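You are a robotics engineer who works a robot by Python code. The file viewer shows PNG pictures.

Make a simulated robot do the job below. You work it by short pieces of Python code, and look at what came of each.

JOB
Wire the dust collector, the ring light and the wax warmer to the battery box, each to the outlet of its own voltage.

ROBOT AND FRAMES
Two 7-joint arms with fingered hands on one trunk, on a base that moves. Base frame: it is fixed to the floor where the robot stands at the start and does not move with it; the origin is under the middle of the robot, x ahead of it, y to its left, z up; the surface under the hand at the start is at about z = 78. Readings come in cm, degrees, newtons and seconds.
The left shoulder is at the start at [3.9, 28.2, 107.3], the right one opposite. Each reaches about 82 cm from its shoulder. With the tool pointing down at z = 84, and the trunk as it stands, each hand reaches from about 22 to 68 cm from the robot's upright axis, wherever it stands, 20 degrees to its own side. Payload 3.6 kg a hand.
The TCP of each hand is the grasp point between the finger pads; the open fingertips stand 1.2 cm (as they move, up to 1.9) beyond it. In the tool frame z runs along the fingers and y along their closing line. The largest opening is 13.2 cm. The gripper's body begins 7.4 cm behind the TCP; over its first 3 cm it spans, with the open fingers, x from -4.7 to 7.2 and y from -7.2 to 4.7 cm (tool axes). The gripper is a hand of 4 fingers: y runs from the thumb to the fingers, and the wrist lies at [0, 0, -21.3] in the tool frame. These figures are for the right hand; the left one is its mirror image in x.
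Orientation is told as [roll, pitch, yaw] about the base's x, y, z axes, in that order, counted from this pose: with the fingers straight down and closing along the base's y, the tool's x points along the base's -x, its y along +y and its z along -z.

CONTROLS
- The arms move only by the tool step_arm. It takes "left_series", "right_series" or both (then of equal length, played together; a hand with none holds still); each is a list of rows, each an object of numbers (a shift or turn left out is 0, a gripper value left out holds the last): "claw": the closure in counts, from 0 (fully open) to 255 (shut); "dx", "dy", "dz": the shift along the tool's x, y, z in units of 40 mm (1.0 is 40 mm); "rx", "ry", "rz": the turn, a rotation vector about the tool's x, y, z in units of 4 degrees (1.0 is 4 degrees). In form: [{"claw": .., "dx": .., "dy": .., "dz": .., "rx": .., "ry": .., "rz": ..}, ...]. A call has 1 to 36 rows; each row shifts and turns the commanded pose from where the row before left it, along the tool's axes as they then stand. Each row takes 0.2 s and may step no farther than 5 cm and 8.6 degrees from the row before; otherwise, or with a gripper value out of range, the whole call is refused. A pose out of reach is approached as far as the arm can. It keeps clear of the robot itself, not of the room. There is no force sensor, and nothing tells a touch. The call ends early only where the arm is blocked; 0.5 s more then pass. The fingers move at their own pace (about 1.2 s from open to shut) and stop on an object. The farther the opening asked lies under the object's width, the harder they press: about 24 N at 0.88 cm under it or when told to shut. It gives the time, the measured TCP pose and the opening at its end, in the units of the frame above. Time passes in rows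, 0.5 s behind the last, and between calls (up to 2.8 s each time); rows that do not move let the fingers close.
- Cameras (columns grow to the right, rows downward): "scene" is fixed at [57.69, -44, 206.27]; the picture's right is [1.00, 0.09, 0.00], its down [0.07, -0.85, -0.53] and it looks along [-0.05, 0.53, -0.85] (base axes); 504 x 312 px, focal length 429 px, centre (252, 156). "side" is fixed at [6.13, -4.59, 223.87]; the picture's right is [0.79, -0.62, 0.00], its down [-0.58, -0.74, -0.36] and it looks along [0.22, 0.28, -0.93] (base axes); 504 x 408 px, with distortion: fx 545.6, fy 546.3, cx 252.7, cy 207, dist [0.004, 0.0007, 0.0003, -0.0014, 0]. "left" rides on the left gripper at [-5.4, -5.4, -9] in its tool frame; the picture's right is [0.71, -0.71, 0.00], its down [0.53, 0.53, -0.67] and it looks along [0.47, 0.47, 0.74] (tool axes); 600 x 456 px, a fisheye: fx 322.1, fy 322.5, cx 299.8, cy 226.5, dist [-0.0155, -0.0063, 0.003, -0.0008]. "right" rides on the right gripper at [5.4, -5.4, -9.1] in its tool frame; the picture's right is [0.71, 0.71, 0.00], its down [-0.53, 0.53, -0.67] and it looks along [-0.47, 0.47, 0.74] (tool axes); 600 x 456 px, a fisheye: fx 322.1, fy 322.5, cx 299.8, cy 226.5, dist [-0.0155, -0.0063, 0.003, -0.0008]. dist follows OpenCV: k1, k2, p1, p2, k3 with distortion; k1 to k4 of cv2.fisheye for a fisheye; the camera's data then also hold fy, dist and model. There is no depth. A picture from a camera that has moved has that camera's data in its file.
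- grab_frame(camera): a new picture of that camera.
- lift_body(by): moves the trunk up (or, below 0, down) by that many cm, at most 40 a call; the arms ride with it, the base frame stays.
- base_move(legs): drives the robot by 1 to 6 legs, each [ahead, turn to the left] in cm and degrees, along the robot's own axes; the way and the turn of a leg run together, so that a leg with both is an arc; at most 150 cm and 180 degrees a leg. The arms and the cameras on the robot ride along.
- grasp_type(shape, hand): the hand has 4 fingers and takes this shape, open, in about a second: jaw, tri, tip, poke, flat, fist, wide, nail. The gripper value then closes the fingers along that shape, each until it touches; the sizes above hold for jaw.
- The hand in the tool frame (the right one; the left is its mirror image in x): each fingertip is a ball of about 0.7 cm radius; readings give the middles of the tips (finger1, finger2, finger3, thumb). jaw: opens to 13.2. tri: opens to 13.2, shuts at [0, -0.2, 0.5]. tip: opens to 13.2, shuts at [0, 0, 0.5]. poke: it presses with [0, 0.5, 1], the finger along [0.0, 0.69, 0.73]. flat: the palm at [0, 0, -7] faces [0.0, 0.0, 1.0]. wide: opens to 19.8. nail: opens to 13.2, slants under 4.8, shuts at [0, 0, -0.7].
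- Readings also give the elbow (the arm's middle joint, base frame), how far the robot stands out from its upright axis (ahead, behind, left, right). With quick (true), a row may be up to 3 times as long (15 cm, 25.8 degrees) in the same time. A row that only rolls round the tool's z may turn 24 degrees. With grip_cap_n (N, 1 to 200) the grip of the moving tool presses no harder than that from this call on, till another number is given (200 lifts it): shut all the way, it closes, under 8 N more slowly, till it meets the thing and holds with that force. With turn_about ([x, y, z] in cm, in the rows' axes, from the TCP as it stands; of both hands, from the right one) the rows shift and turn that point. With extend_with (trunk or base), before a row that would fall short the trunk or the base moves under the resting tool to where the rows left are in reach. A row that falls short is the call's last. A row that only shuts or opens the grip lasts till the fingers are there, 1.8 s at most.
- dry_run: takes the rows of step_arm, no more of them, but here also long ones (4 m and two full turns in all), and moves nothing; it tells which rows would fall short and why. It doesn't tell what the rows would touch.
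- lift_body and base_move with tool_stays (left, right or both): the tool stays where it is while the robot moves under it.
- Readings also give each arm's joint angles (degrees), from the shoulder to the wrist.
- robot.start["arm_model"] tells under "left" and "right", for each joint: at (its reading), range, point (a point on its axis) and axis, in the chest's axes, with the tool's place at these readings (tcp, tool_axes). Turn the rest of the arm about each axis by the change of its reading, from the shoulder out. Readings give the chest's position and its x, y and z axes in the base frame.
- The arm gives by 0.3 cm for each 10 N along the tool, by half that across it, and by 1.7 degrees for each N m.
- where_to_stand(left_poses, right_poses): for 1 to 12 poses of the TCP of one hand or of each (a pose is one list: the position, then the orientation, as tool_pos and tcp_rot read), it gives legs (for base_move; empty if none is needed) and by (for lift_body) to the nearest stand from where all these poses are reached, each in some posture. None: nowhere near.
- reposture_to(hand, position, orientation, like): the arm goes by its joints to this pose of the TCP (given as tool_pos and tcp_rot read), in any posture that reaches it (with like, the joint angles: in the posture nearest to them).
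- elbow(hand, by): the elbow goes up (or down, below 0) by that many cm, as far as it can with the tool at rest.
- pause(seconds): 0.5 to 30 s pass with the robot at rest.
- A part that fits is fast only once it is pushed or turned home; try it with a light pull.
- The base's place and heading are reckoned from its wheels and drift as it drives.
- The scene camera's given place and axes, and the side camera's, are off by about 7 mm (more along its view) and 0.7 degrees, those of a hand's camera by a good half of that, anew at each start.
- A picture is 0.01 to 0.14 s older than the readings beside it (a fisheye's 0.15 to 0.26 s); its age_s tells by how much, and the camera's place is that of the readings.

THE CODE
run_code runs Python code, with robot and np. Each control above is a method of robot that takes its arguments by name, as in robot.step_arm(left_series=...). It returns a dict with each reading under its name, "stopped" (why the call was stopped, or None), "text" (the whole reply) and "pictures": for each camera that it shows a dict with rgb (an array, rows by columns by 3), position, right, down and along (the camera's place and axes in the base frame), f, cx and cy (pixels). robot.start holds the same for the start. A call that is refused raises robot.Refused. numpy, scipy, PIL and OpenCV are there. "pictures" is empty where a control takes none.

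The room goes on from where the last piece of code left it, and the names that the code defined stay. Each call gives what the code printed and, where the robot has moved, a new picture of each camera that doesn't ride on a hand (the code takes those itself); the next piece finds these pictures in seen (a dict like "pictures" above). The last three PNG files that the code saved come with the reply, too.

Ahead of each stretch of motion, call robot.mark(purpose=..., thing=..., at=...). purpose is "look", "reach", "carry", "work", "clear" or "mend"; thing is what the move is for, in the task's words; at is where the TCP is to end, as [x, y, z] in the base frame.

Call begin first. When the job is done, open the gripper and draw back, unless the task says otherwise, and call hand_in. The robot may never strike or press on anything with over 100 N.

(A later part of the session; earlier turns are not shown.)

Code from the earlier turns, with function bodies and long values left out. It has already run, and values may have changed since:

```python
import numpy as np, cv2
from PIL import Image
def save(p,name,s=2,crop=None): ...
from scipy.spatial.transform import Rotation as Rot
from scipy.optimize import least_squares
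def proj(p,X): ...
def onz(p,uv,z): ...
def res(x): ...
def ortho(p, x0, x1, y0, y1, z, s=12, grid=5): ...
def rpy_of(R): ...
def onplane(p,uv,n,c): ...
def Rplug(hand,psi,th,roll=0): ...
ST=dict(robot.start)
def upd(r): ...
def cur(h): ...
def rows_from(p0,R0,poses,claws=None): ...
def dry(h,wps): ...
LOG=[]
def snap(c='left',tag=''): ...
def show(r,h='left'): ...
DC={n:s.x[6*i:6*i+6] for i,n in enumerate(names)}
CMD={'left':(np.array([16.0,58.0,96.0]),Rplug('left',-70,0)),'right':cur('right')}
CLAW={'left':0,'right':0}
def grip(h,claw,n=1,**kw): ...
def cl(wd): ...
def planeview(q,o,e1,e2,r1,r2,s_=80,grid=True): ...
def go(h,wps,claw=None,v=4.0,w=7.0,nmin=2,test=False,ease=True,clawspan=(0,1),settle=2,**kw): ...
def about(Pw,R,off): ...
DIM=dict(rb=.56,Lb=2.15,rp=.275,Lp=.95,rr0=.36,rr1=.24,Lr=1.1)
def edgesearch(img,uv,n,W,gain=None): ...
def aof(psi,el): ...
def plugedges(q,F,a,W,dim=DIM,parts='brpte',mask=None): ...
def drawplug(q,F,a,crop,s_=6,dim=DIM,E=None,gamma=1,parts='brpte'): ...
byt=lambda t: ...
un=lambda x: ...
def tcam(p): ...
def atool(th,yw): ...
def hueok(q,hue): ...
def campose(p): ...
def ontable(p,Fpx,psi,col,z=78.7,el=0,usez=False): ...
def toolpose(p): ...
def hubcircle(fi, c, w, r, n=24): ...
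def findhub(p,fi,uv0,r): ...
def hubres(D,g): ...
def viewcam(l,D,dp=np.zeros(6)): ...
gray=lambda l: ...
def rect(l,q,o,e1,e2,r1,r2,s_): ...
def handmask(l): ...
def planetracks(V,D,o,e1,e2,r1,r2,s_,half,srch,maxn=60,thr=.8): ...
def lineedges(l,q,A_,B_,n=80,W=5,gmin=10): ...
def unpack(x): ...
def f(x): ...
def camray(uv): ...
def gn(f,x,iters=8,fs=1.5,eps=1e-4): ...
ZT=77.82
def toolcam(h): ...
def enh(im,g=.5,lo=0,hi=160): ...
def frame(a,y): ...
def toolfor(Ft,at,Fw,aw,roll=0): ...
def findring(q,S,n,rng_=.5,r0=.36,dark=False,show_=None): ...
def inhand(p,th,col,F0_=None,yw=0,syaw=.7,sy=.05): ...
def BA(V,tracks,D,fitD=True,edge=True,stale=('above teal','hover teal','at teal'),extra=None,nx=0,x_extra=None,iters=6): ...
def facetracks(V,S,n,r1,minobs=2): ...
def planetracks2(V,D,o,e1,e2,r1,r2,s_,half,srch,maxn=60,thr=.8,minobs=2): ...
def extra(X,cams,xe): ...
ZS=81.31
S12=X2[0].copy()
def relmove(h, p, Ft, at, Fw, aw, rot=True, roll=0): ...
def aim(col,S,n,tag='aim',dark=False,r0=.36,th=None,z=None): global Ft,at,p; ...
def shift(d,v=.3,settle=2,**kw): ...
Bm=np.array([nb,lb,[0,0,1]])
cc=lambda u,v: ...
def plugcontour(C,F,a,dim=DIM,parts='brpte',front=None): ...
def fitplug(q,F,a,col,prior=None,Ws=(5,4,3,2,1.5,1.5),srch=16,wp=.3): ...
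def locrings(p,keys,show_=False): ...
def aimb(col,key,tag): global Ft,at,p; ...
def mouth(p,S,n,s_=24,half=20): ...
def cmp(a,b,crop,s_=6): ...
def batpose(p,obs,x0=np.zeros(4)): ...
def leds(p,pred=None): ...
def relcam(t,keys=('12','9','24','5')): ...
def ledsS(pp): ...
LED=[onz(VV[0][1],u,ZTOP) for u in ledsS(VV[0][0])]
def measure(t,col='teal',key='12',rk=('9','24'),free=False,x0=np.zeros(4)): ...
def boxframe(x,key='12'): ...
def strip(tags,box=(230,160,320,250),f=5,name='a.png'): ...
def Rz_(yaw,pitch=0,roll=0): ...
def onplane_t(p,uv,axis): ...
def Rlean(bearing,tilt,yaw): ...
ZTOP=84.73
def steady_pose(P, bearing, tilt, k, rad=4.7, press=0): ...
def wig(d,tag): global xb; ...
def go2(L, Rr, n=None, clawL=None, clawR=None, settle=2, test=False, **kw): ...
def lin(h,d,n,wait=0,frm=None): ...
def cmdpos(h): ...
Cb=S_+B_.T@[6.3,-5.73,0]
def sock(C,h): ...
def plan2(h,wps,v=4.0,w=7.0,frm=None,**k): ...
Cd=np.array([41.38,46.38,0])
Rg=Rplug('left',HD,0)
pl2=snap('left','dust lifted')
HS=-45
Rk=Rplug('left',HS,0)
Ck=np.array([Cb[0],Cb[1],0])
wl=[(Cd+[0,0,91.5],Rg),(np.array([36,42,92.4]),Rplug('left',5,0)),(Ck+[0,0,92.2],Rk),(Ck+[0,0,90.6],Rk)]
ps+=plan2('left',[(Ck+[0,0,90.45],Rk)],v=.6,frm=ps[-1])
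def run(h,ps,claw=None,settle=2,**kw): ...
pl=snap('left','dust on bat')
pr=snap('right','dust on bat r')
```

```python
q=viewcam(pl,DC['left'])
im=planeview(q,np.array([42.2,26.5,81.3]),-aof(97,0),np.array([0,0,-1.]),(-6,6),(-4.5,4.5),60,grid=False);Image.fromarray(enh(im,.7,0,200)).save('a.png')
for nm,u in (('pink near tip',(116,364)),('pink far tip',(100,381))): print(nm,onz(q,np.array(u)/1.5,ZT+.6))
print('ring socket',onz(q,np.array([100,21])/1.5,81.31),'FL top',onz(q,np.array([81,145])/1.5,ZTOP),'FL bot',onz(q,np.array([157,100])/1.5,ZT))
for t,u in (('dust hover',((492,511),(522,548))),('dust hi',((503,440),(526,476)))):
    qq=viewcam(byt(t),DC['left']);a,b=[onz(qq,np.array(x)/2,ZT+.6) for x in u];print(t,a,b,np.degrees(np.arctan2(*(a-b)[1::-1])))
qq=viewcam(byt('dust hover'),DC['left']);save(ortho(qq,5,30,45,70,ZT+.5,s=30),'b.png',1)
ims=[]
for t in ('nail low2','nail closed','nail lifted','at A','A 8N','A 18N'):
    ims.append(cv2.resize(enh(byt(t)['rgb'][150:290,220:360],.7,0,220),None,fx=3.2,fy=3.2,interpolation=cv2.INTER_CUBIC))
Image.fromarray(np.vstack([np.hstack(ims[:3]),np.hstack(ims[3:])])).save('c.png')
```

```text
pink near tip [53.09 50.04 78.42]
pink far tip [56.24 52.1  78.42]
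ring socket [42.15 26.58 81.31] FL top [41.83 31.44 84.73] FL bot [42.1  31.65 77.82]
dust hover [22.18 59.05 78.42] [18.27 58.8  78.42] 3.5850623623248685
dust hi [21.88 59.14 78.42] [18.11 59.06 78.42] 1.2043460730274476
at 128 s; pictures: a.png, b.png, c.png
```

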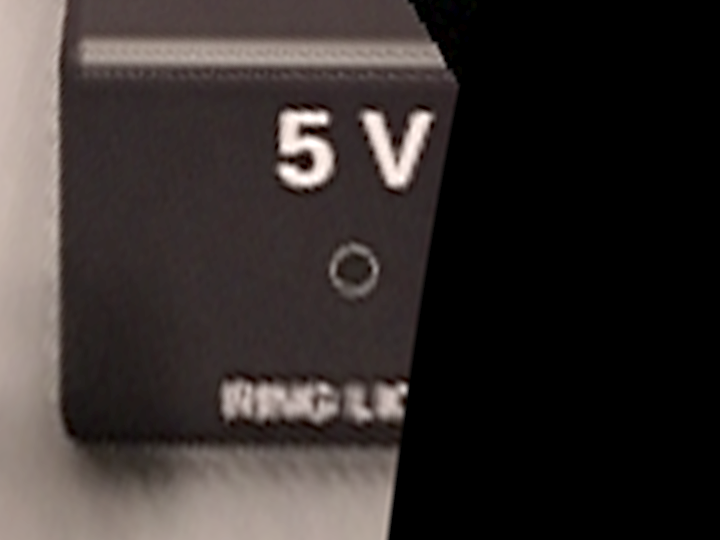

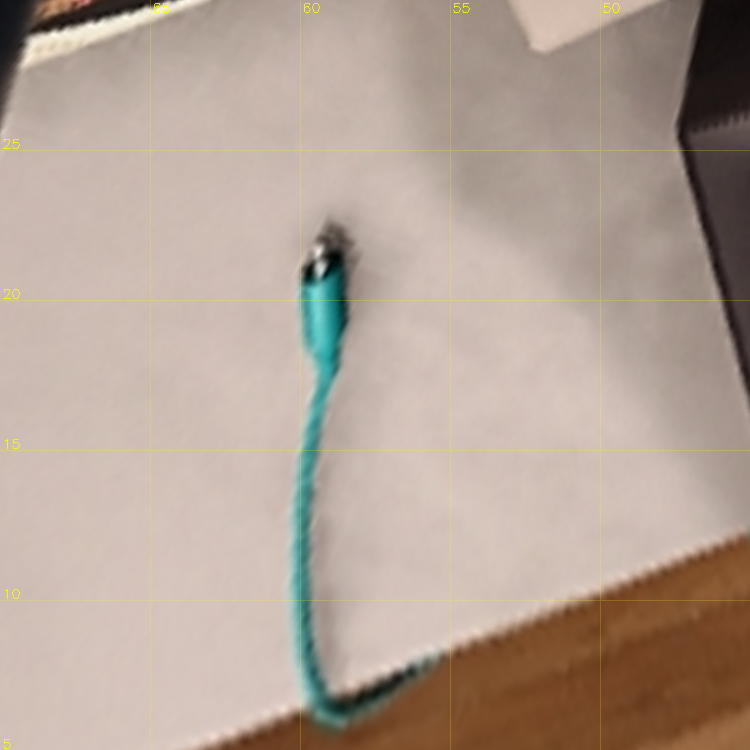

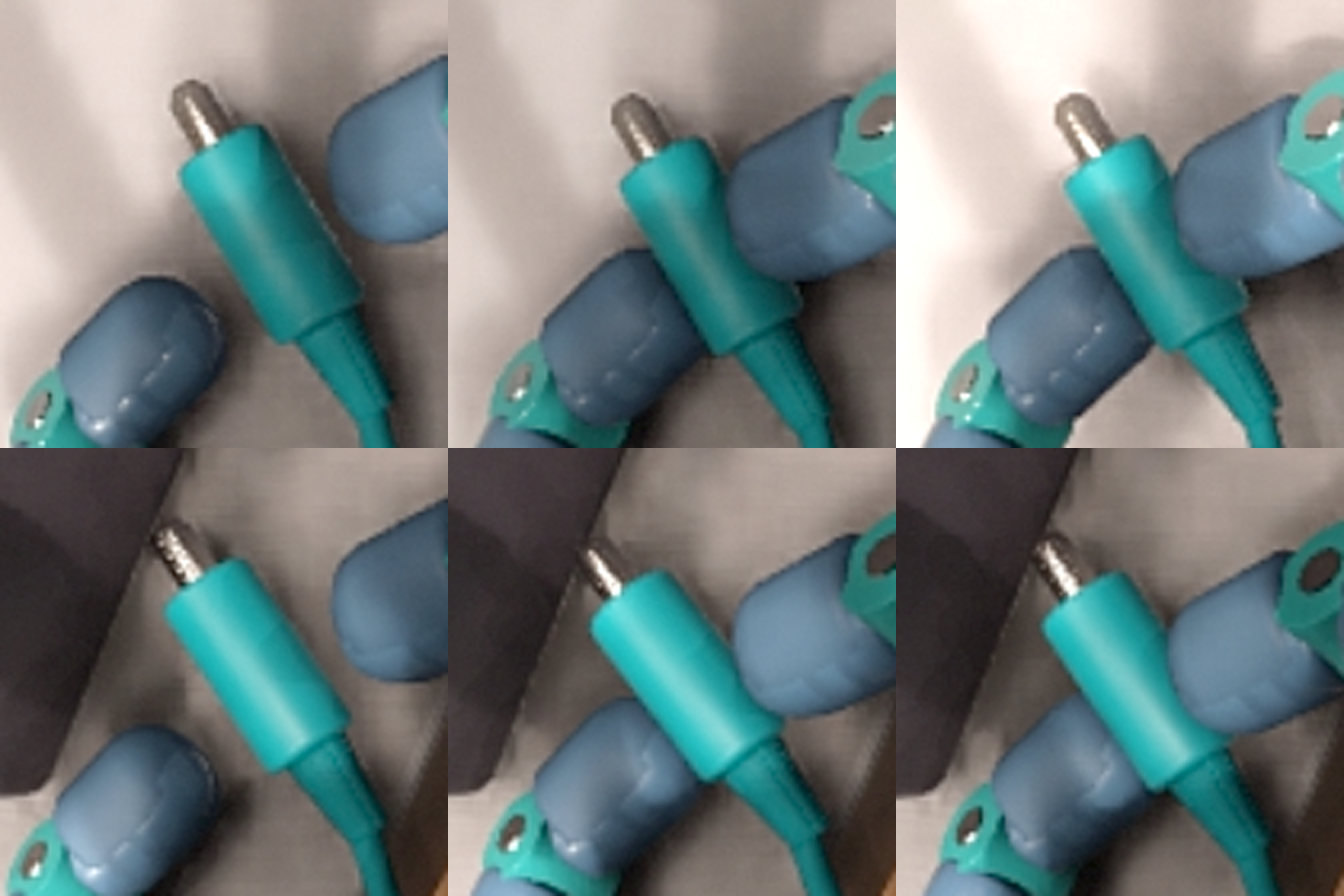

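```python
ims=[]
for t,th in (('nail low2',42),('nail closed',42),('nail lifted',40),('pre12',40),('aim',40),('A 8N',45),('A 18N',45),('pre12b',37),('aim2',37),('level',41),('pull2',43)):
    try:
        p_=byt(t);F_,a_,im=inhand(p_,th,'teal');print('      tips',p_['tips'][1],p_['tips'][3],'hand',rpy_of(p_['tR']),'plug z at pinch',(p_['tp']+p_['tR']@(F_-1.5*a_))[2]-ZT,'el',np.degrees(np.arcsin((p_['tR']@a_)[2])))
    except Exception as e: print(t,e)
print([ (p_['i'],p_['tag']) for p_ in LOG[:37]])
```

```text
nail low2 F [-0.83  0.01  0.93] pitch 45.3 yaw -0.1 ahead 1.46 offset [ 0.2 -0.   0.2] depth 0.28
      tips [ 0.    1.8  -0.74] [ 0.03 -1.77 -0.72] hand [ -0.1 -42.3   0.1] plug z at pinch 0.2558511174633509 el -3.013116573427535
nail closed F [-0.97 -0.02  0.52] pitch 44.8 yaw -0.0 ahead 1.27 offset [-0.07  0.   -0.07] depth -0.10
      tips [-0.01  1.1  -0.85] [-0.06 -1.15 -0.79] hand [  0.  -42.2   0. ] plug z at pinch 0.6037124320100986 el -2.5634173618774962
nail lifted F [-0.98  0.03  0.61] pitch 42.7 yaw -0.0 ahead 1.34 offset [0. 0. 0.] depth 0.00
      tips [ 0.01  1.14 -0.57] [-0.02 -1.07 -0.77] hand [ -0.2 -42.1  -0. ] plug z at pinch 2.4033171712917465 el -0.606685384180514
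pre12 F [-1.01  0.04  0.58] pitch 40.4 yaw -0.1 ahead 1.34 offset [0.01 0.   0.01] depth 0.02
      tips [ 0.01  1.14 -0.57] [-0.02 -1.07 -0.77] hand [  0.1 -39.9  19.9] plug z at pinch 3.025718703590215 el -0.5228351708658596
aim F [-1.02  0.04  0.57] pitch 39.8 yaw -0.1 ahead 1.34 offset [0.01 0.01 0.01] depth 0.01
      tips [ 0.01  1.14 -0.57] [-0.02 -1.07 -0.77] hand [ -0.  -39.5  18.7] plug z at pinch 3.579746432425381 el -0.3367905569712707
A 8N F [-1.54  0.01  0.39] pitch 30.7 yaw 0.1 ahead 1.67 offset [-0.1   0.01 -0.16] depth -0.19
      tips [-0.03  1.12 -0.59] [-0.06 -1.14 -0.65] hand [  0.1 -52.8 -11.4] plug z at pinch 0.9019345278625934 el 22.12336068757589
A 18N F [-1.41 -0.03  0.39] pitch 37.5 yaw 0.0 ahead 1.54 offset [-0.19  0.01 -0.25] depth -0.31
      tips [-0.01  0.95 -0.69] [ 0.03 -1.04 -0.81] hand [ -0.  -53.  -11.3] plug z at pinch 0.9793820970878926 el 15.54185844756268
pre12b F [-1.43 -0.03  0.38] pitch 36.8 yaw 0.0 ahead 1.56 offset [-0.19  0.01 -0.25] depth -0.31
      tips [-0.01  0.95 -0.69] [ 0.03 -1.04 -0.81] hand [  0.2 -37.7  17.9] plug z at pinch 3.6784866917602272 el 0.9225685608959759
aim2 F [-1.44 -0.03  0.38] pitch 36.6 yaw 0.0 ahead 1.56 offset [-0.19  0.01 -0.25] depth -0.31
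      tips [-0.01  0.95 -0.69] [ 0.03 -1.04 -0.81] hand [  0.1 -37.8  18.1] plug z at pinch 3.4411069121099302 el 1.1648077066279074
level F [-1.25  0.05  0.51] pitch 40.4 yaw 0.0 ahead 1.48 offset [-0.13 -0.01 -0.15] depth -0.20
      tips [ 0.03  1.03 -0.81] [ 0.04 -0.92 -0.83] hand [  0.2 -42.7  15.5] plug z at pinch 3.3877286193055625 el 2.292652419216438
pull2 F [-1.26 -0.02  0.63] pitch 43.5 yaw -0.0 ahead 1.55 offset [-0.13  0.   -0.14] depth -0.19
      tips [ 0.01  0.95 -0.66] [ 0.02 -0.99 -0.7 ] hand [  0.  -42.9  15.4] plug z at pinch 3.533995054799547 el -0.6141885864125625
Traceback (most recent call last):
  File "code110", line 6, in <module>
    print([ (p_['i'],p_['tag']) for p_ in LOG[:37]])
             ~~^^^^^
KeyError: 'i'
at 128 s; pictures: none, as the robot has not moved
```

```python
PB=np.array([19.4,59.05,0]);hB=2.0
robot.mark(purpose='clear',thing='dust collector',at=list(map(float,Ck+[0,0,95])))
ps=[(Ck+[0,0,90.8],Rk)]*2;ps+=plan2('left',[(Ck+[0,0,95],Rk),(np.array([22,48,96.]),Rplug('left',-20,0)),(PB+[-1,0,90],Rplug('left',hB,0))],v=3.5,frm=ps[-1])
print(len(ps));run('left',ps,claw=[48,48],settle=0)
robot.mark(purpose='reach',thing='teal plug B',at=list(map(float,PB+[0,0,78.0])))
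r=upd(robot.grasp_type(shape='nail',hand='left'));CLAW['left']=0
go('left',[(PB+[0,0,81.5],Rplug('left',hB,0))],claw=cl(2.4),v=2,settle=3,grip_cap_n=5)
pl=snap('left','B hover');save(pl,'a.png',2)
def plugworld(p,F,a,col,z=ZT+.6,sz=.03):
    q=viewcam(p,DC['left'])
    F,a,E,_=fitplug(q,np.array(F,float),np.array(a,float),col,lambda F,a:[(F[2]-z)/sz,np.degrees(a[2])/1.5])
    print(p['tag'],'F',F,'heading %.1f el %.1f'%(np.degrees(np.arctan2(a[1],a[0])),np.degrees(np.arcsin(a[2]))))
    u=proj(q,F-a)[0].astype(int);return F,a,drawplug(q,F,a,(max(u[0]-60,0),max(u[1]-60,0),u[0]+60,u[1]+60),5,DIM,E,gamma=.8)
F_,a_,im=plugworld(pl,[21,59.1,78.42],aof(2,0),'teal');Image.fromarray(im).save('b.png')
```

```text
12
stopped: None | t 130.9 left [18.19, 58.75, 90.14] [-0.1, 0.5, 2.1] w 16.05 q [33.7, 73.3, -36.0, 93.4, 78.3, -87.2, 92.1] elbow [-10.26, 56.03, 113.74] chest [-3.08, -1.81, 119.92]
["left joints allow a turn about the tool's z of: [260.0, -80.0]"]
  lag [-0.21 -0.3   0.14] [-0.12  0.5   0.1 ] tips [[-8.73, -0.03, -0.42], [-0.05, 8.69, -0.37], [8.69, 0.02, -0.42], [0.02, -8.69, -0.38]]
stopped: None | t 134.1 left [19.21, 58.96, 81.68] [-0.3, 0.5, 2.1] w 2.64 q [31.6, 64.6, -40.2, 83.9, 71.1, -80.0, 88.7] elbow [-8.48, 54.75, 109.21] chest [-3.08, -1.81, 119.92]
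["left joints allow a turn about the tool's z of: [260.0, -160.0]"]
  lag [-0.19 -0.09  0.18] [-0.32  0.49  0.1 ] tips [[-9.64, 0.0, -1.02], [-0.02, 1.92, -0.69], [9.33, -0.02, -0.65], [0.03, -1.97, -0.7]]
B hover F [21.34 58.98 78.42] heading 4.3 el -0.3
at 134 s; pictures: scene, side, a.png, b.png
```

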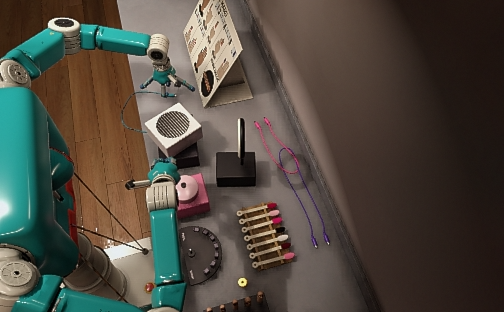

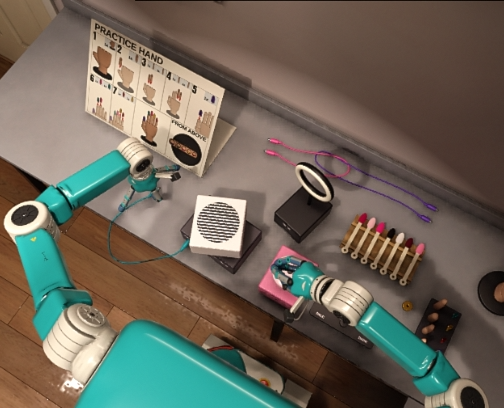

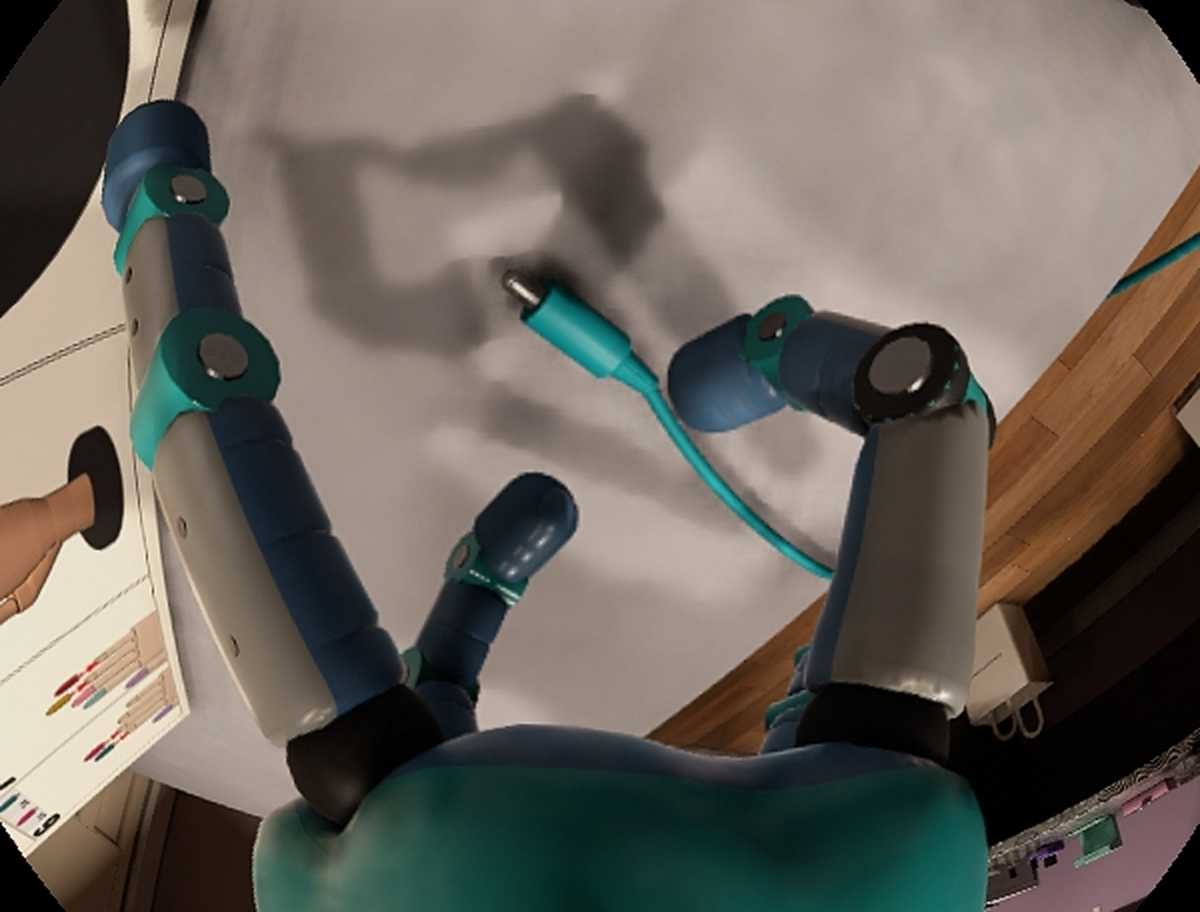

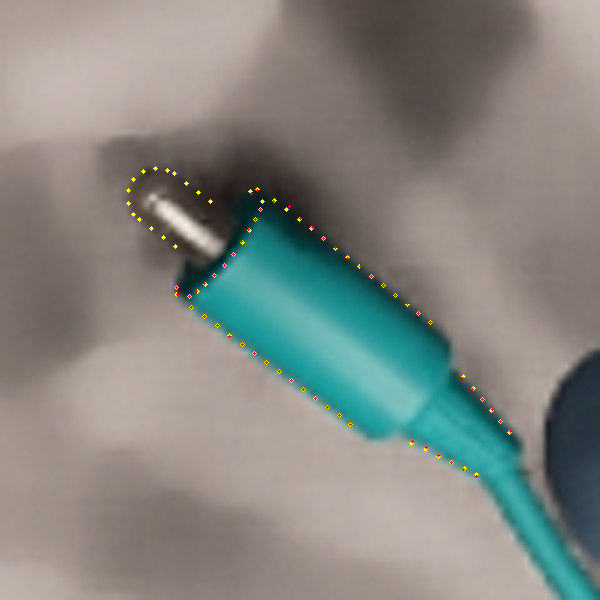

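```python
def soff(h='left'): return cur(h)[0]-CMD[h][0]
off=soff();hB=4.3;Rv=Rplug('left',hB,.3);Pp=F_-1.5*aof(hB,0);X=np.array([Pp[0]-off[0],Pp[1]-off[1],77.65])
go('left',[(X+[0,0,1.2],Rv),(X,Rv)],v=1.0,settle=2)
pl=snap('left','B low');print(cur('left')[0])
grip('left',255,grip_cap_n=5)
pl2=snap('left','B closed');Ft,at,im=inhand(pl2,0,'teal');strip(['B low','B closed'],(220,150,360,290))
```

```text
stopped: None | t 135.7 left [19.87, 58.95, 77.89] [-0.2, 0.2, 4.3] w 2.51 q [31.1, 60.0, -41.6, 78.1, 68.2, -76.5, 88.8] elbow [-7.27, 53.45, 107.21] chest [-3.09, -1.83, 119.93]
["left joints allow a turn about the tool's z of: [260.0, -160.0]"]
  lag [-0.17 -0.    0.24] [-0.24  0.48 -0.  ] tips [[-9.43, 0.08, -0.77], [0.06, 1.77, -0.75], [9.58, -0.01, -0.89], [0.0, -1.83, -0.75]]
[19.87 58.95 77.89]
stopped: None | t 136.4 left [19.87, 58.95, 77.91] [-0.2, 0.2, 4.3] w 1.13 q [31.1, 60.0, -41.6, 78.2, 68.2, -76.5, 88.8] elbow [-7.48, 53.85, 107.49] chest [-3.09, -1.83, 119.92]
["left joints allow a turn about the tool's z of: [260.0, -160.0]"]
[[-9.43, 0.08, -0.77], [-0.04, 1.24, -0.72], [9.58, -0.01, -0.89], [0.03, -1.23, -0.68]]
B closed F [-1.59  0.01 -0.56] pitch -0.1 yaw 0.1 ahead 1.59 offset [ 0.    0.01 -0.26] depth -0.26
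at 136 s; pictures: scene, side, a.png
```

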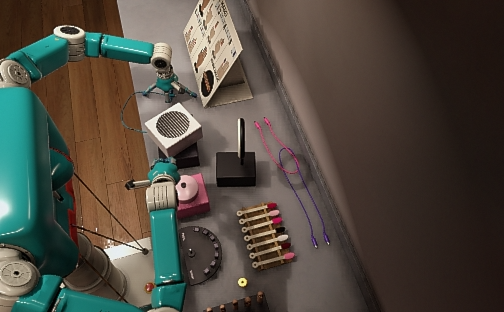

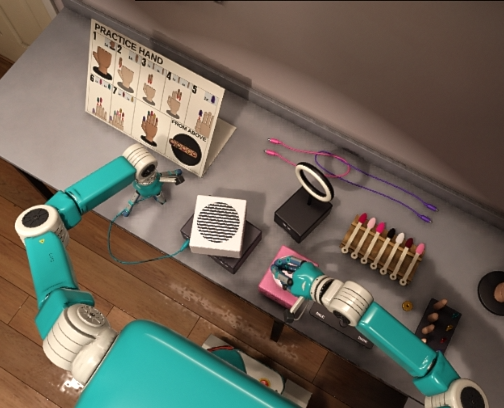

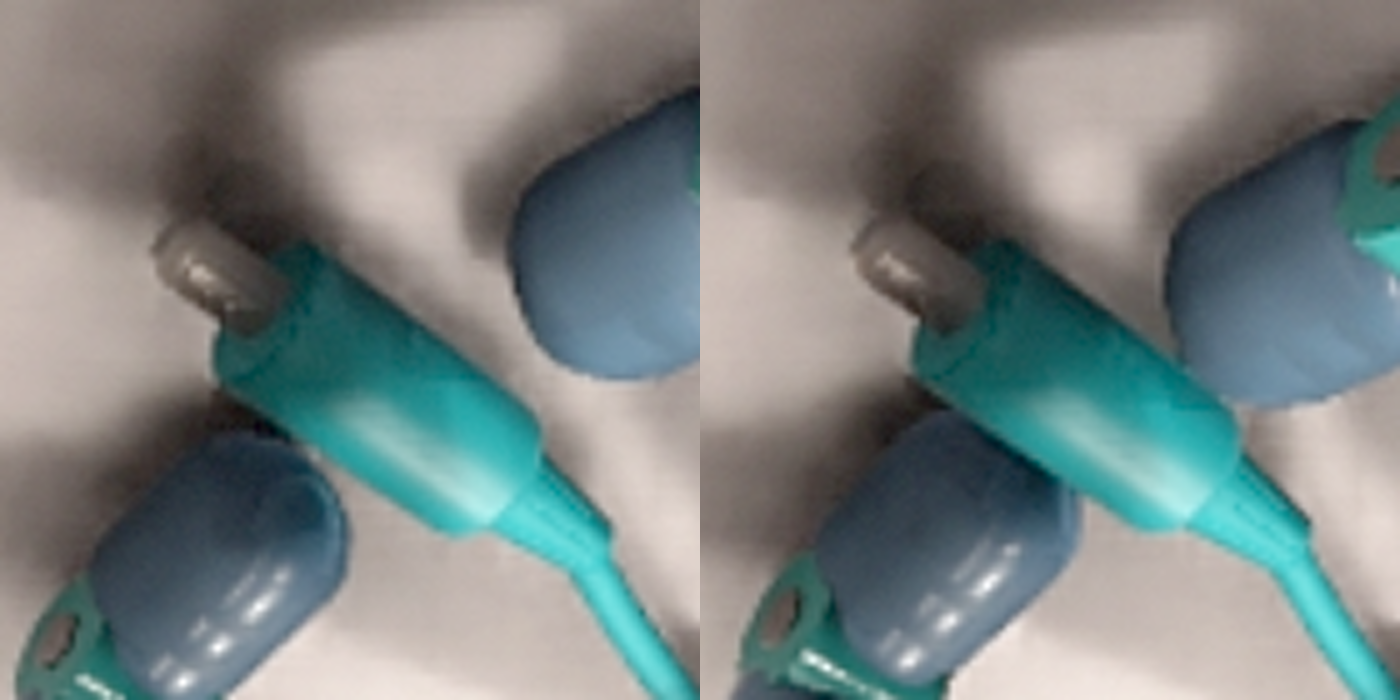

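```python
TIPC=np.array([0,0,-.72])
def tippose(P,h,t): R=Rplug('left',h,t);return (about(P,R,TIPC),R)
off=np.array([-.15,0,.15])
Pst=np.array([10.5,56.3,78.75])
robot.mark(purpose='carry',thing='teal plug B (to the table edge, to turn it in the pinch)',at=list(map(float,Pst)))
X0=CMD['left'][0]
ps=plan2('left',[(X0+[0,0,1.0],Rv),(X0+[-4,-1,1.6],Rv),tippose(Pst-off+[0,0,.5],hB,2)],v=1.6)
ps+=[tippose(Pst-off+[0,0,z_],hB,t) for t,z_ in ((7,.15),(13,0),(20,0),(27,0),(34,0),(41,0),(47,0),(52,0),(55,0))]
print(len(ps));run('left',ps,settle=3,grip_cap_n=4)
pl=snap('left','B pivot');Ft,at,im=inhand(pl,42,'teal');Image.fromarray(im).save('a.png');save(pl,'b.png',2)
```

```text
17
stopped: None | t 141.2 left [11.07, 56.15, 78.49] [0.1, -54.6, 4.2] w 1.03 q [-18.5, 73.7, -27.3, 101.4, 58.8, 4.3, 91.1] elbow [-27.23, 50.8, 110.32] chest [-3.11, -1.9, 120.03]
["left joints allow a turn about the tool's z of: [360.0, -100.0]"]
  lag [-0.17 -0.19  0.3 ] [ 0.03  0.4  -0.02] tips [[-8.81, 0.11, -0.25], [-0.02, 0.9, -0.72], [8.24, 0.07, 0.1], [0.03, -0.95, -0.81]]
B pivot F [-1.17 -0.02  0.44] pitch 42.6 yaw -0.0 ahead 1.36 offset [-0.17  0.01 -0.19] depth -0.25
at 142 s; pictures: scene, side, a.png, b.png
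```

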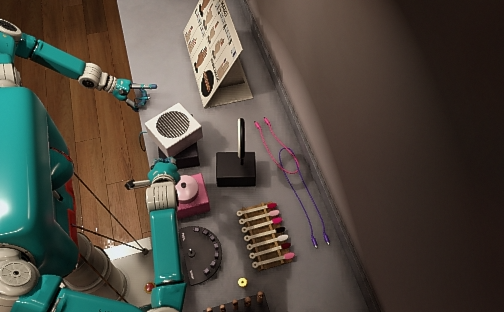

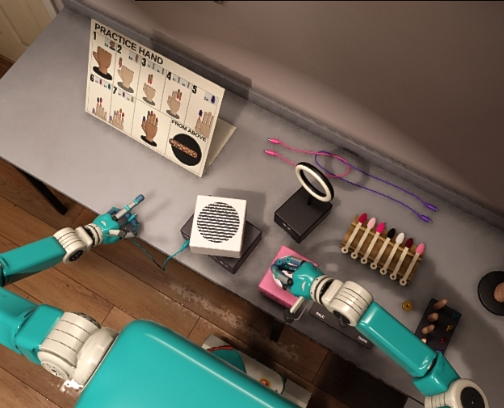

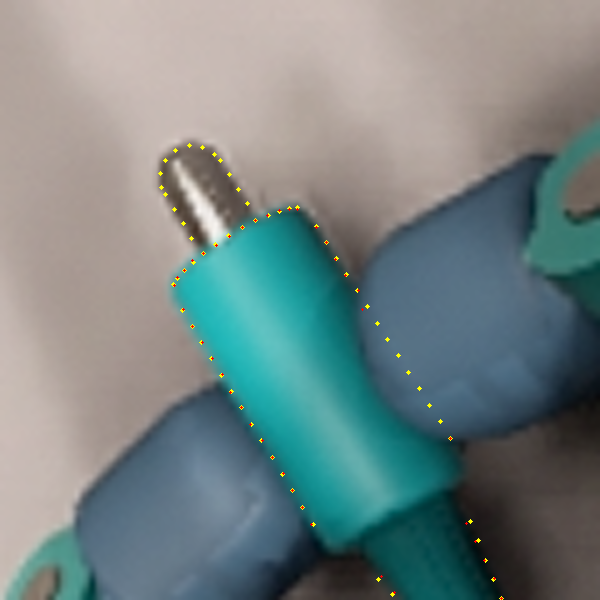

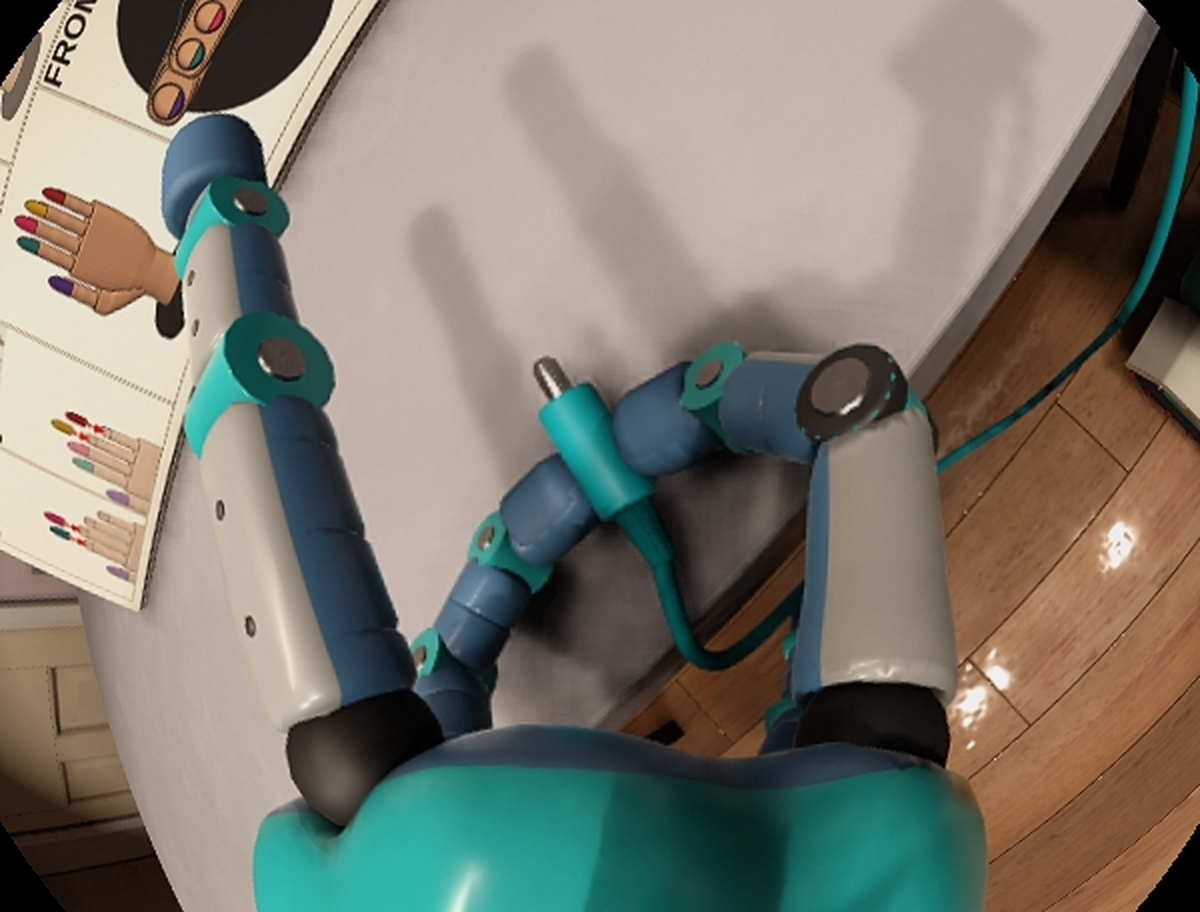

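```python
run('left',[tippose(Pst-off,hB,t) for t in (58,61)],settle=1)
grip('left',255,n=2,grip_cap_n=18)
pl=snap('left','B 18N');Ft,at,im=inhand(pl,48,'teal');Image.fromarray(im).save('a.png')
```

```text
stopped: None | t 144.2 left [11.22, 56.19, 78.57] [0.2, -60.6, 4.1] w 1.03 q [-17.6, 72.8, -30.8, 98.5, 56.8, 13.5, 92.0] elbow [-27.08, 50.62, 109.62] chest [-3.1, -1.89, 120.03]
["left joints allow a turn about the tool's z of: [360.0, -90.0]"]
  lag [-0.06 -0.16  0.32] [ 0.07  0.41 -0.03] tips [[-8.81, 0.11, -0.25], [-0.02, 0.9, -0.72], [8.24, 0.07, 0.1], [0.03, -0.95, -0.81]]
stopped: None | t 145.5 left [11.2, 56.19, 78.55] [0.3, -60.6, 4.0] w 0.87 q [-17.6, 72.7, -30.7, 98.5, 56.9, 13.4, 92.0] elbow [-27.08, 50.62, 109.62] chest [-3.11, -1.9, 120.03]
["left joints allow a turn about the tool's z of: [360.0, -90.0]"]
[[-8.41, -0.04, 0.08], [-0.02, 0.9, -0.72], [7.85, -0.04, 0.25], [-0.02, -1.01, -0.83]]
B 18N F [-1.11 -0.04  0.48] pitch 49.2 yaw -0.0 ahead 1.32 offset [-0.25  0.01 -0.22] depth -0.33
at 146 s; pictures: scene, side, a.png
```

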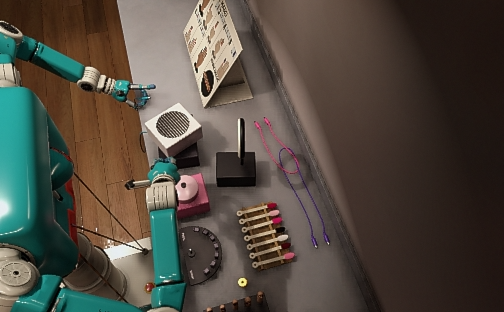

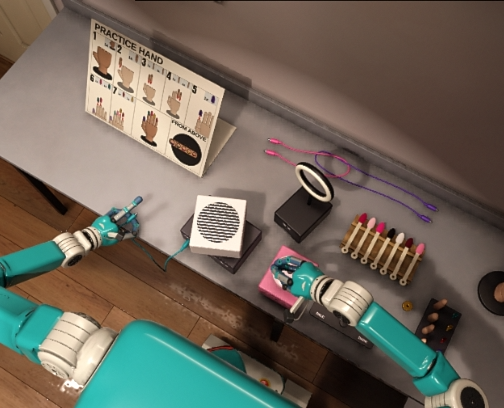

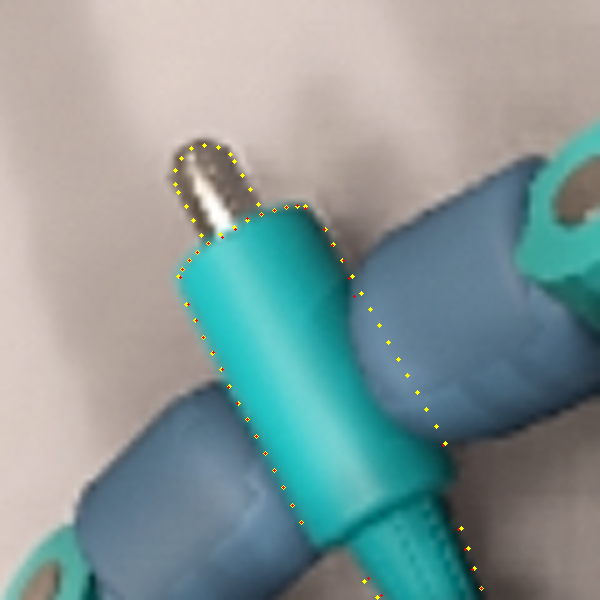

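```python
p_=byt('r hover');q=viewcam(p_,DC['right'])
cs={'FLtop':(657,241),'FRtop':(469,457),'BRtop':(570,561),'BLtop':(703,386)}
W={'FLtop':[32.85,50.0,ZTOP],'FRtop':[38.55,37.55,ZTOP],'BLtop':[44.2,55.2,ZTOP],'BRtop':[49.9,42.75,ZTOP]}
obs=[(np.array(W[k]),np.array(u)/2-.25) for k,u in cs.items()]
def mvb(X,x): return S12+Rot.from_euler('z',x[3],degrees=True).apply(X-S12)+x[:3]
x_old=np.r_[Bm.T@[.34,.12,0],-1.4]
obs+=[(mvb(X,x_old),np.array(u)/2-.25) for X,u in zip(LED,[(389,46),(355,64),(319,86),(283,109)])]
s=least_squares(lambda d:np.concatenate([proj(viewcam(p_,d),X)[0]-u for X,u in obs]+[(d-DC['right'])/1.0]),DC['right']);print(s.x,np.abs(s.fun).max())
q=viewcam(p_,s.x);nd=aof(24.6,0);Sd=onplane(q,np.array([480,363])/2-.25,nd,nd@np.array(W['FLtop']))
print('socket',Sd,'in box frame',(Sd-Cd)@nd,(Sd-Cd)@aof(114.6,0))
DLAT=(Sd-Cd)@aof(114.6,0)
HS=-45.2;Ck=np.array([27.03,36.16,0]);nk=aof(HS,0);lk=aof(HS+90,0);Bk=np.array([nk,lk,[0,0,1]])
SK=Ck-6.25*nk+DLAT*lk+[0,0,ZS+6.91];print(SK)
Xp,Rp=toolfor(Ft,at,SK-3.2*nk,nk);X0,R0=CMD['left'];print(Xp,rpy_of(Rp))
wl=[(X0+[-1.2,-.1,1.6],Rplug('left',4,57)),(X0+[-2.0,-1,6],Rplug('left',0,51)),(np.array([12,48.5,87.5]),Rplug('left',-25,49)),(Xp,Rp)]
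Rb=Rlean(118,60,118-135);Bp=SK+12.5*nk;Xb=Bp+1.42*nk-[0,0,.15]
L=plan2('left',wl,v=2.2,w=6);Rr=plan2('right',[(Xb+3.5*nk+[0,-1,3],Rb),(Xb+1.2*nk,Rb)],v=2)
print(len(L),len(Rr));go2(L,Rr,test=True);print(dry('right',[(Xb-2*nk,Rb)]))
```

```text
[ 0.12  0.34  0.17 -0.63 -0.28 -0.36] 1.7896388566280734
socket [36.98 40.99 81.41] in box frame -6.2488475421888445 -3.0696818989163535
[20.45 38.43 88.22]
[17.45 41.51 87.69] [  0.   -49.21 -45.18]
13 10
every row is in reach
left fingertips at the last pose, as now bent (base frame): [[21.4, 37.5, 94.1], [17.7, 42.5, 88.4], [14.2, 44.6, 82.0], [16.3, 41.1, 88.4]]
right fingertips at the last pose, as now bent (base frame): [[30.4, 28.1, 88.1], [31.1, 28.3, 88.1], [31.4, 28.0, 87.4], [30.7, 27.6, 87.5]]
every row is in reach
right fingertips at the last pose, as now bent (base frame): [[28.2, 30.5, 88.1], [28.9, 30.7, 88.1], [29.2, 30.4, 87.5], [28.5, 30.0, 87.6]]
at 146 s; pictures: scene, side
```

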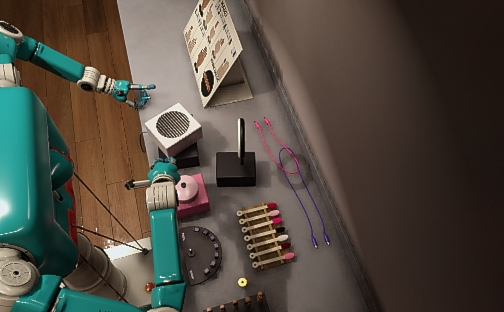

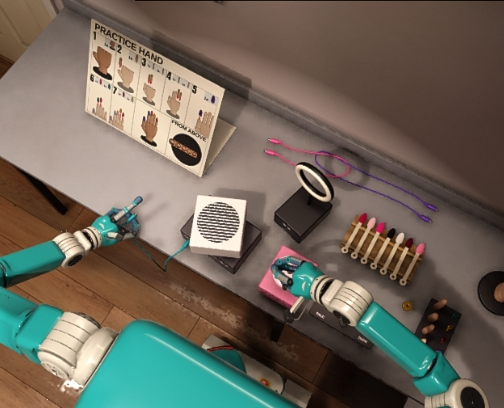

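```python
robot.mark(purpose='carry',thing='teal plug B to the dust collector',at=list(map(float,Xp)))
go2(L,Rr,settle=3)
def look(col,S,n,tag,dark=False,r0=.36,rng=.8):
    global Ft,at
    p=snap('left',tag);q=viewcam(p,DC['left']);tp,tR=p['pose']
    Ft,at,im=inhand(p,np.degrees(np.arctan2(at[2],-at[0])),col,F0_=Ft)
    uv,r_,o=findring(q,S,n,dark=dark,r0=r0,rng_=rng);Sz=onz(q,uv,S[2]);Sp=onplane(q,uv,n,n@S);l=np.cross([0,0,1],n);B=np.array([n,l,[0,0,1]])
    Fw=tp+tR@Ft;aw=tR@at
    print(' ring by height',B@(Sz-S),'by plane',B@(Sp-S),'r %.2f'%r_,'| F-S',B@(Fw-S),'yaw %.1f el %.1f'%(np.degrees(np.arcsin(aw@l)),np.degrees(np.arcsin(aw[2]))))
    side=np.zeros((912,600,3),np.uint8);side[:600]=im;side[600:900,:300]=cv2.resize(o,(300,300))
    Image.fromarray(np.hstack([cv2.resize(p['rgb'],None,fx=2,fy=2,interpolation=cv2.INTER_CUBIC),side])).save('a.png');return p,uv
p1,uv1=look('teal',SK,nk,'D pre',dark=True)
pr=snap('right','D pre r');save(pr,'b.png',2)
```

```text
stopped: None | t 149.2 left [17.47, 41.51, 87.72] [-0.3, -48.8, -45.1] w 0.68 q [48.4, 91.5, -89.5, 115.1, -21.0, 20.5, 167.2] elbow [-14.16, 56.64, 121.92] chest [-3.09, -1.8, 119.9]
["left joints allow a turn about the tool's z of: [360.0, -60.0]", "right joints allow a turn about the tool's z of: [210.0, -160.0]"]
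  lag [0.02 0.   0.03] [ 0.15  0.43 -0.15] tips [[-8.36, 0.01, 0.05], [0.02, 1.01, -0.7], [7.48, -0.07, 0.34], [0.01, -0.99, -0.69]]
stopped: None | t 149.2 right [31.22, 27.74, 87.96] [50.3, 38.0, 0.8] w 0.0 q [52.0, 11.3, -58.5, 70.4, 95.5, -44.1, -11.3] elbow [33.56, -16.36, 101.66] chest [-3.09, -1.8, 119.9]
["left joints allow a turn about the tool's z of: [360.0, -60.0]", "right joints allow a turn about the tool's z of: [210.0, -160.0]"]
  lag [ 0.12  0.04 -0.11] [-0.37  0.23 -0.35] tips [[0.62, 0.04, 0.51], [-0.03, 0.49, 0.52], [-0.57, -0.03, 0.52], [-0.03, -0.45, 0.4]]
D pre F [-1.17  0.02  0.56] pitch 46.7 yaw -0.1 ahead 1.43 offset [-0.19  0.01 -0.18] depth -0.27
 ring by height [-0.02  0.22  0.  ] by plane [ 0.    0.23 -0.03] r 0.30 | F-S [-3.05  0.04  0.07] yaw -0.2 el 2.1
at 150 s; pictures: scene, side, a.png, b.png
```

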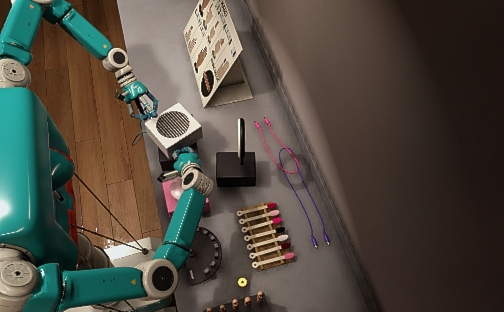

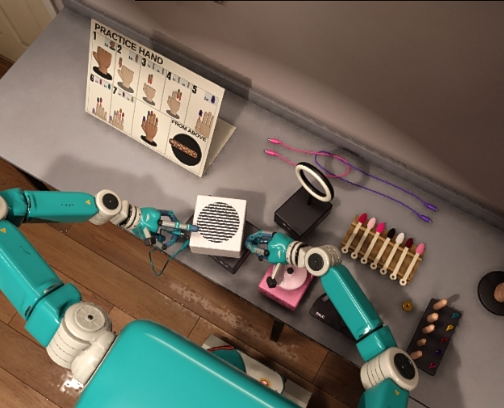

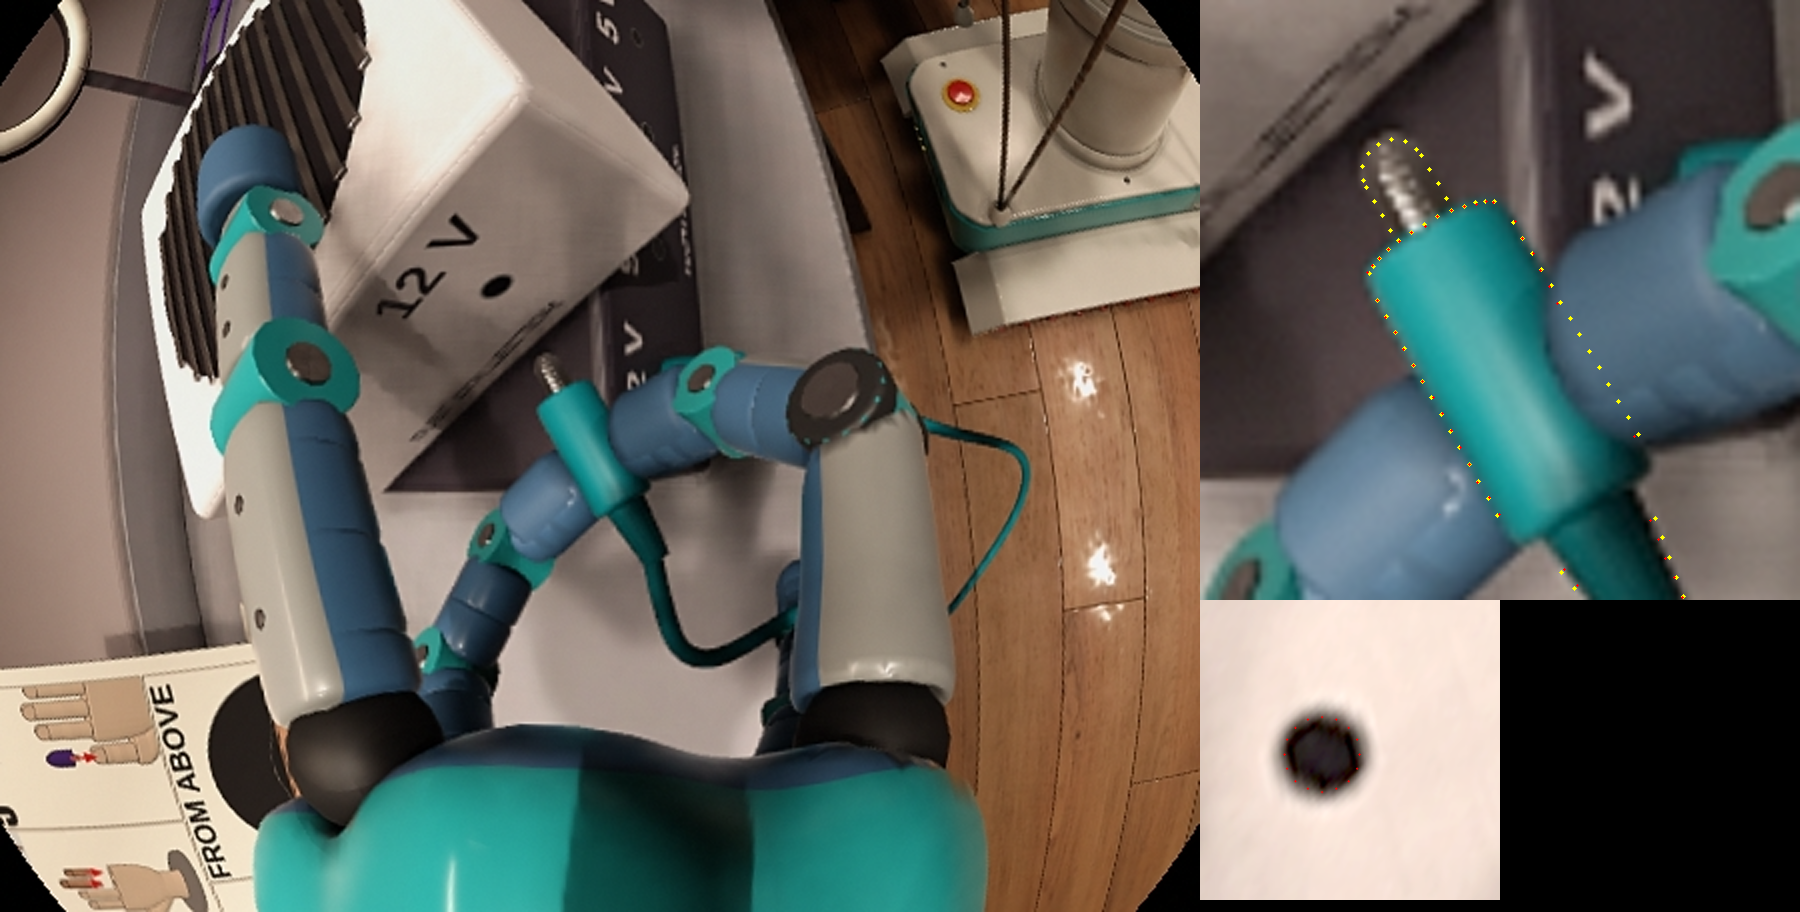

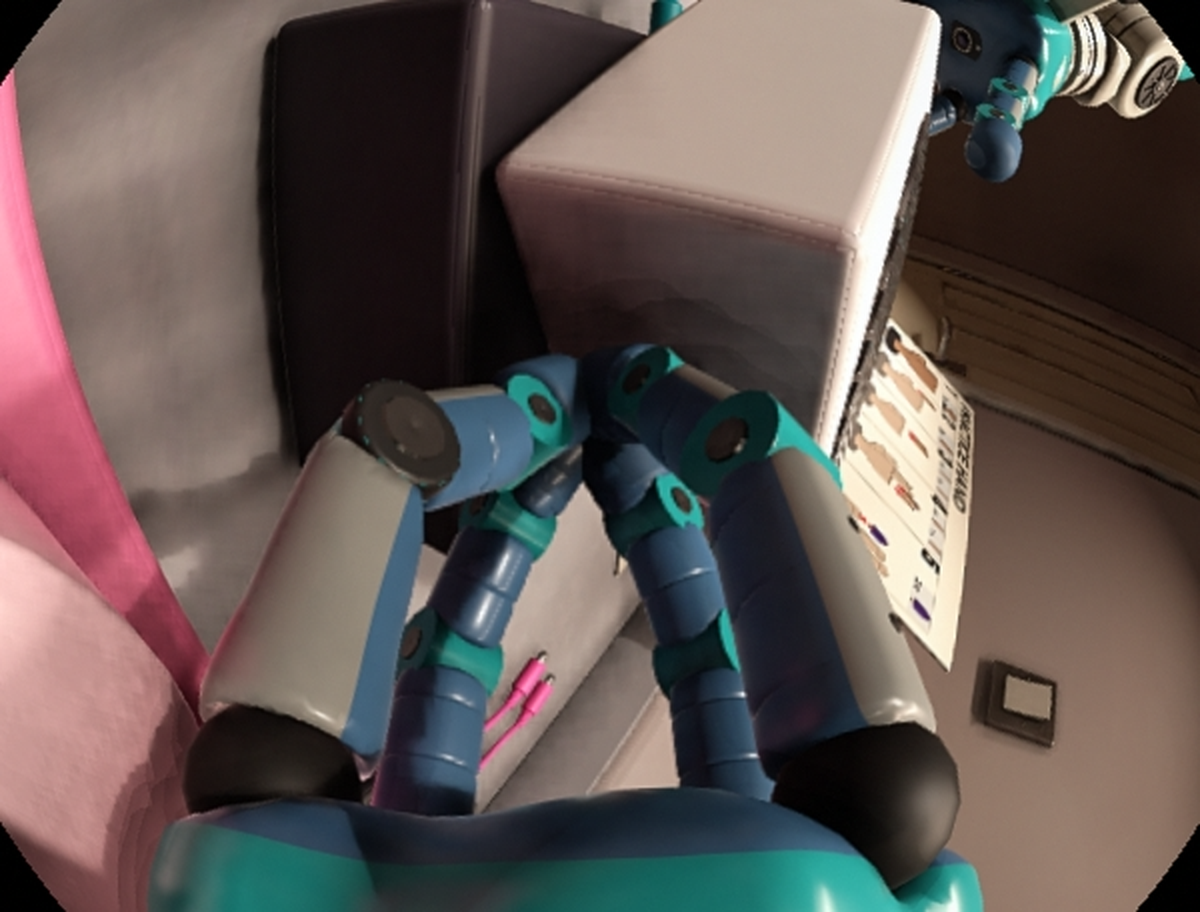

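```python
q=viewcam(p1,DC['left'])
a,b=onz(q,np.array([680,207])/2,ZTOP),onz(q,np.array([390,487])/2,ZTOP);print('bottom edge heading',np.degrees(np.arctan2(*(b-a)[1::-1]))-90,Bk@(a-SK),Bk@(b-SK))
qr=viewcam(pr,s.x)
for nm,u,z in(('BR top',(858,243),91.64),('BR bot',(497,172),ZTOP),('back top edge',(826,445),91.64),('back bot edge',(545,340),ZTOP)): print(nm,Bk@(onz(qr,np.array(u)/2,z)-SK))
SK=SK+Bk.T@[0,.22,-.01];Bp=SK+12.5*nk;Xb=Bp+1.42*nk-[0,0,.15]
Xc,Rc=relmove('left',p1,Ft,at,SK-1.28*nk,aof(HS,-.5))
offr=soff('right')
L=plan2('left',[(Xc,Rc)],v=.7);Rr=plan2('right',[(Xb-offr,Rb)],v=.5)
robot.mark(purpose='work',thing='teal plug B into the dust collector',at=list(map(float,Xc+1.28*nk)))
go2(L,Rr,settle=3)
p2,uv2=look('teal',SK,nk,'D aim',dark=True,rng=.4)
pr=snap('right','D aim r');save(pr,'b.png',3,(200,100,420,300))
```

```text
bottom edge heading -43.84799546820877 [ 0.39 -3.3  -3.49] [ 0.09  9.52 -3.49]
BR top [10.55 -1.61  3.42]
BR bot [12.13 -2.83 -3.49]
back top edge [9.1  7.14 3.42]
back bot edge [12.26  2.07 -3.49]
stopped: None | t 151.0 left [18.85, 40.28, 87.8] [-0.4, -46.5, -44.6] w 0.63 q [62.8, 89.0, -104.3, 116.6, -20.3, 15.4, 170.0] elbow [-11.62, 56.68, 123.55] chest [-3.07, -1.84, 119.93]
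["left joints allow a turn about the tool's z of: [360.0, -60.0]", "right joints allow a turn about the tool's z of: [210.0, -160.0]"]
  lag [ 0.04 -0.12  0.13] [-0.24  0.35  0.12] tips [[-8.36, 0.01, 0.05], [0.02, 1.01, -0.7], [7.48, -0.07, 0.34], [0.02, -0.86, -0.65]]
stopped: None | t 151.0 right [30.52, 28.64, 88.22] [50.4, 38.2, 1.0] w 0.0 q [52.5, 9.9, -58.9, 69.7, 94.6, -43.5, -10.2] elbow [33.43, -15.95, 101.66] chest [-3.07, -1.84, 119.93]
["left joints allow a turn about the tool's z of: [360.0, -60.0]", "right joints allow a turn about the tool's z of: [210.0, -160.0]"]
  lag [ 0.23 -0.03  0.05] [-0.3   0.43 -0.21] tips [[0.58, -0.03, 0.52], [-0.03, 0.49, 0.52], [-0.57, -0.03, 0.52], [-0.03, -0.45, 0.4]]
D aim F [-1.12  0.08  0.64] pitch 46.9 yaw 0.0 ahead 1.45 offset [-0.13  0.   -0.12] depth -0.18
 ring by height [-0.2 -0.1  0. ] by plane [-0.    0.13 -0.42] r 0.35 | F-S [-1.18  0.05  0.06] yaw 0.4 el -0.4
at 151 s; pictures: scene, side, a.png, b.png
```

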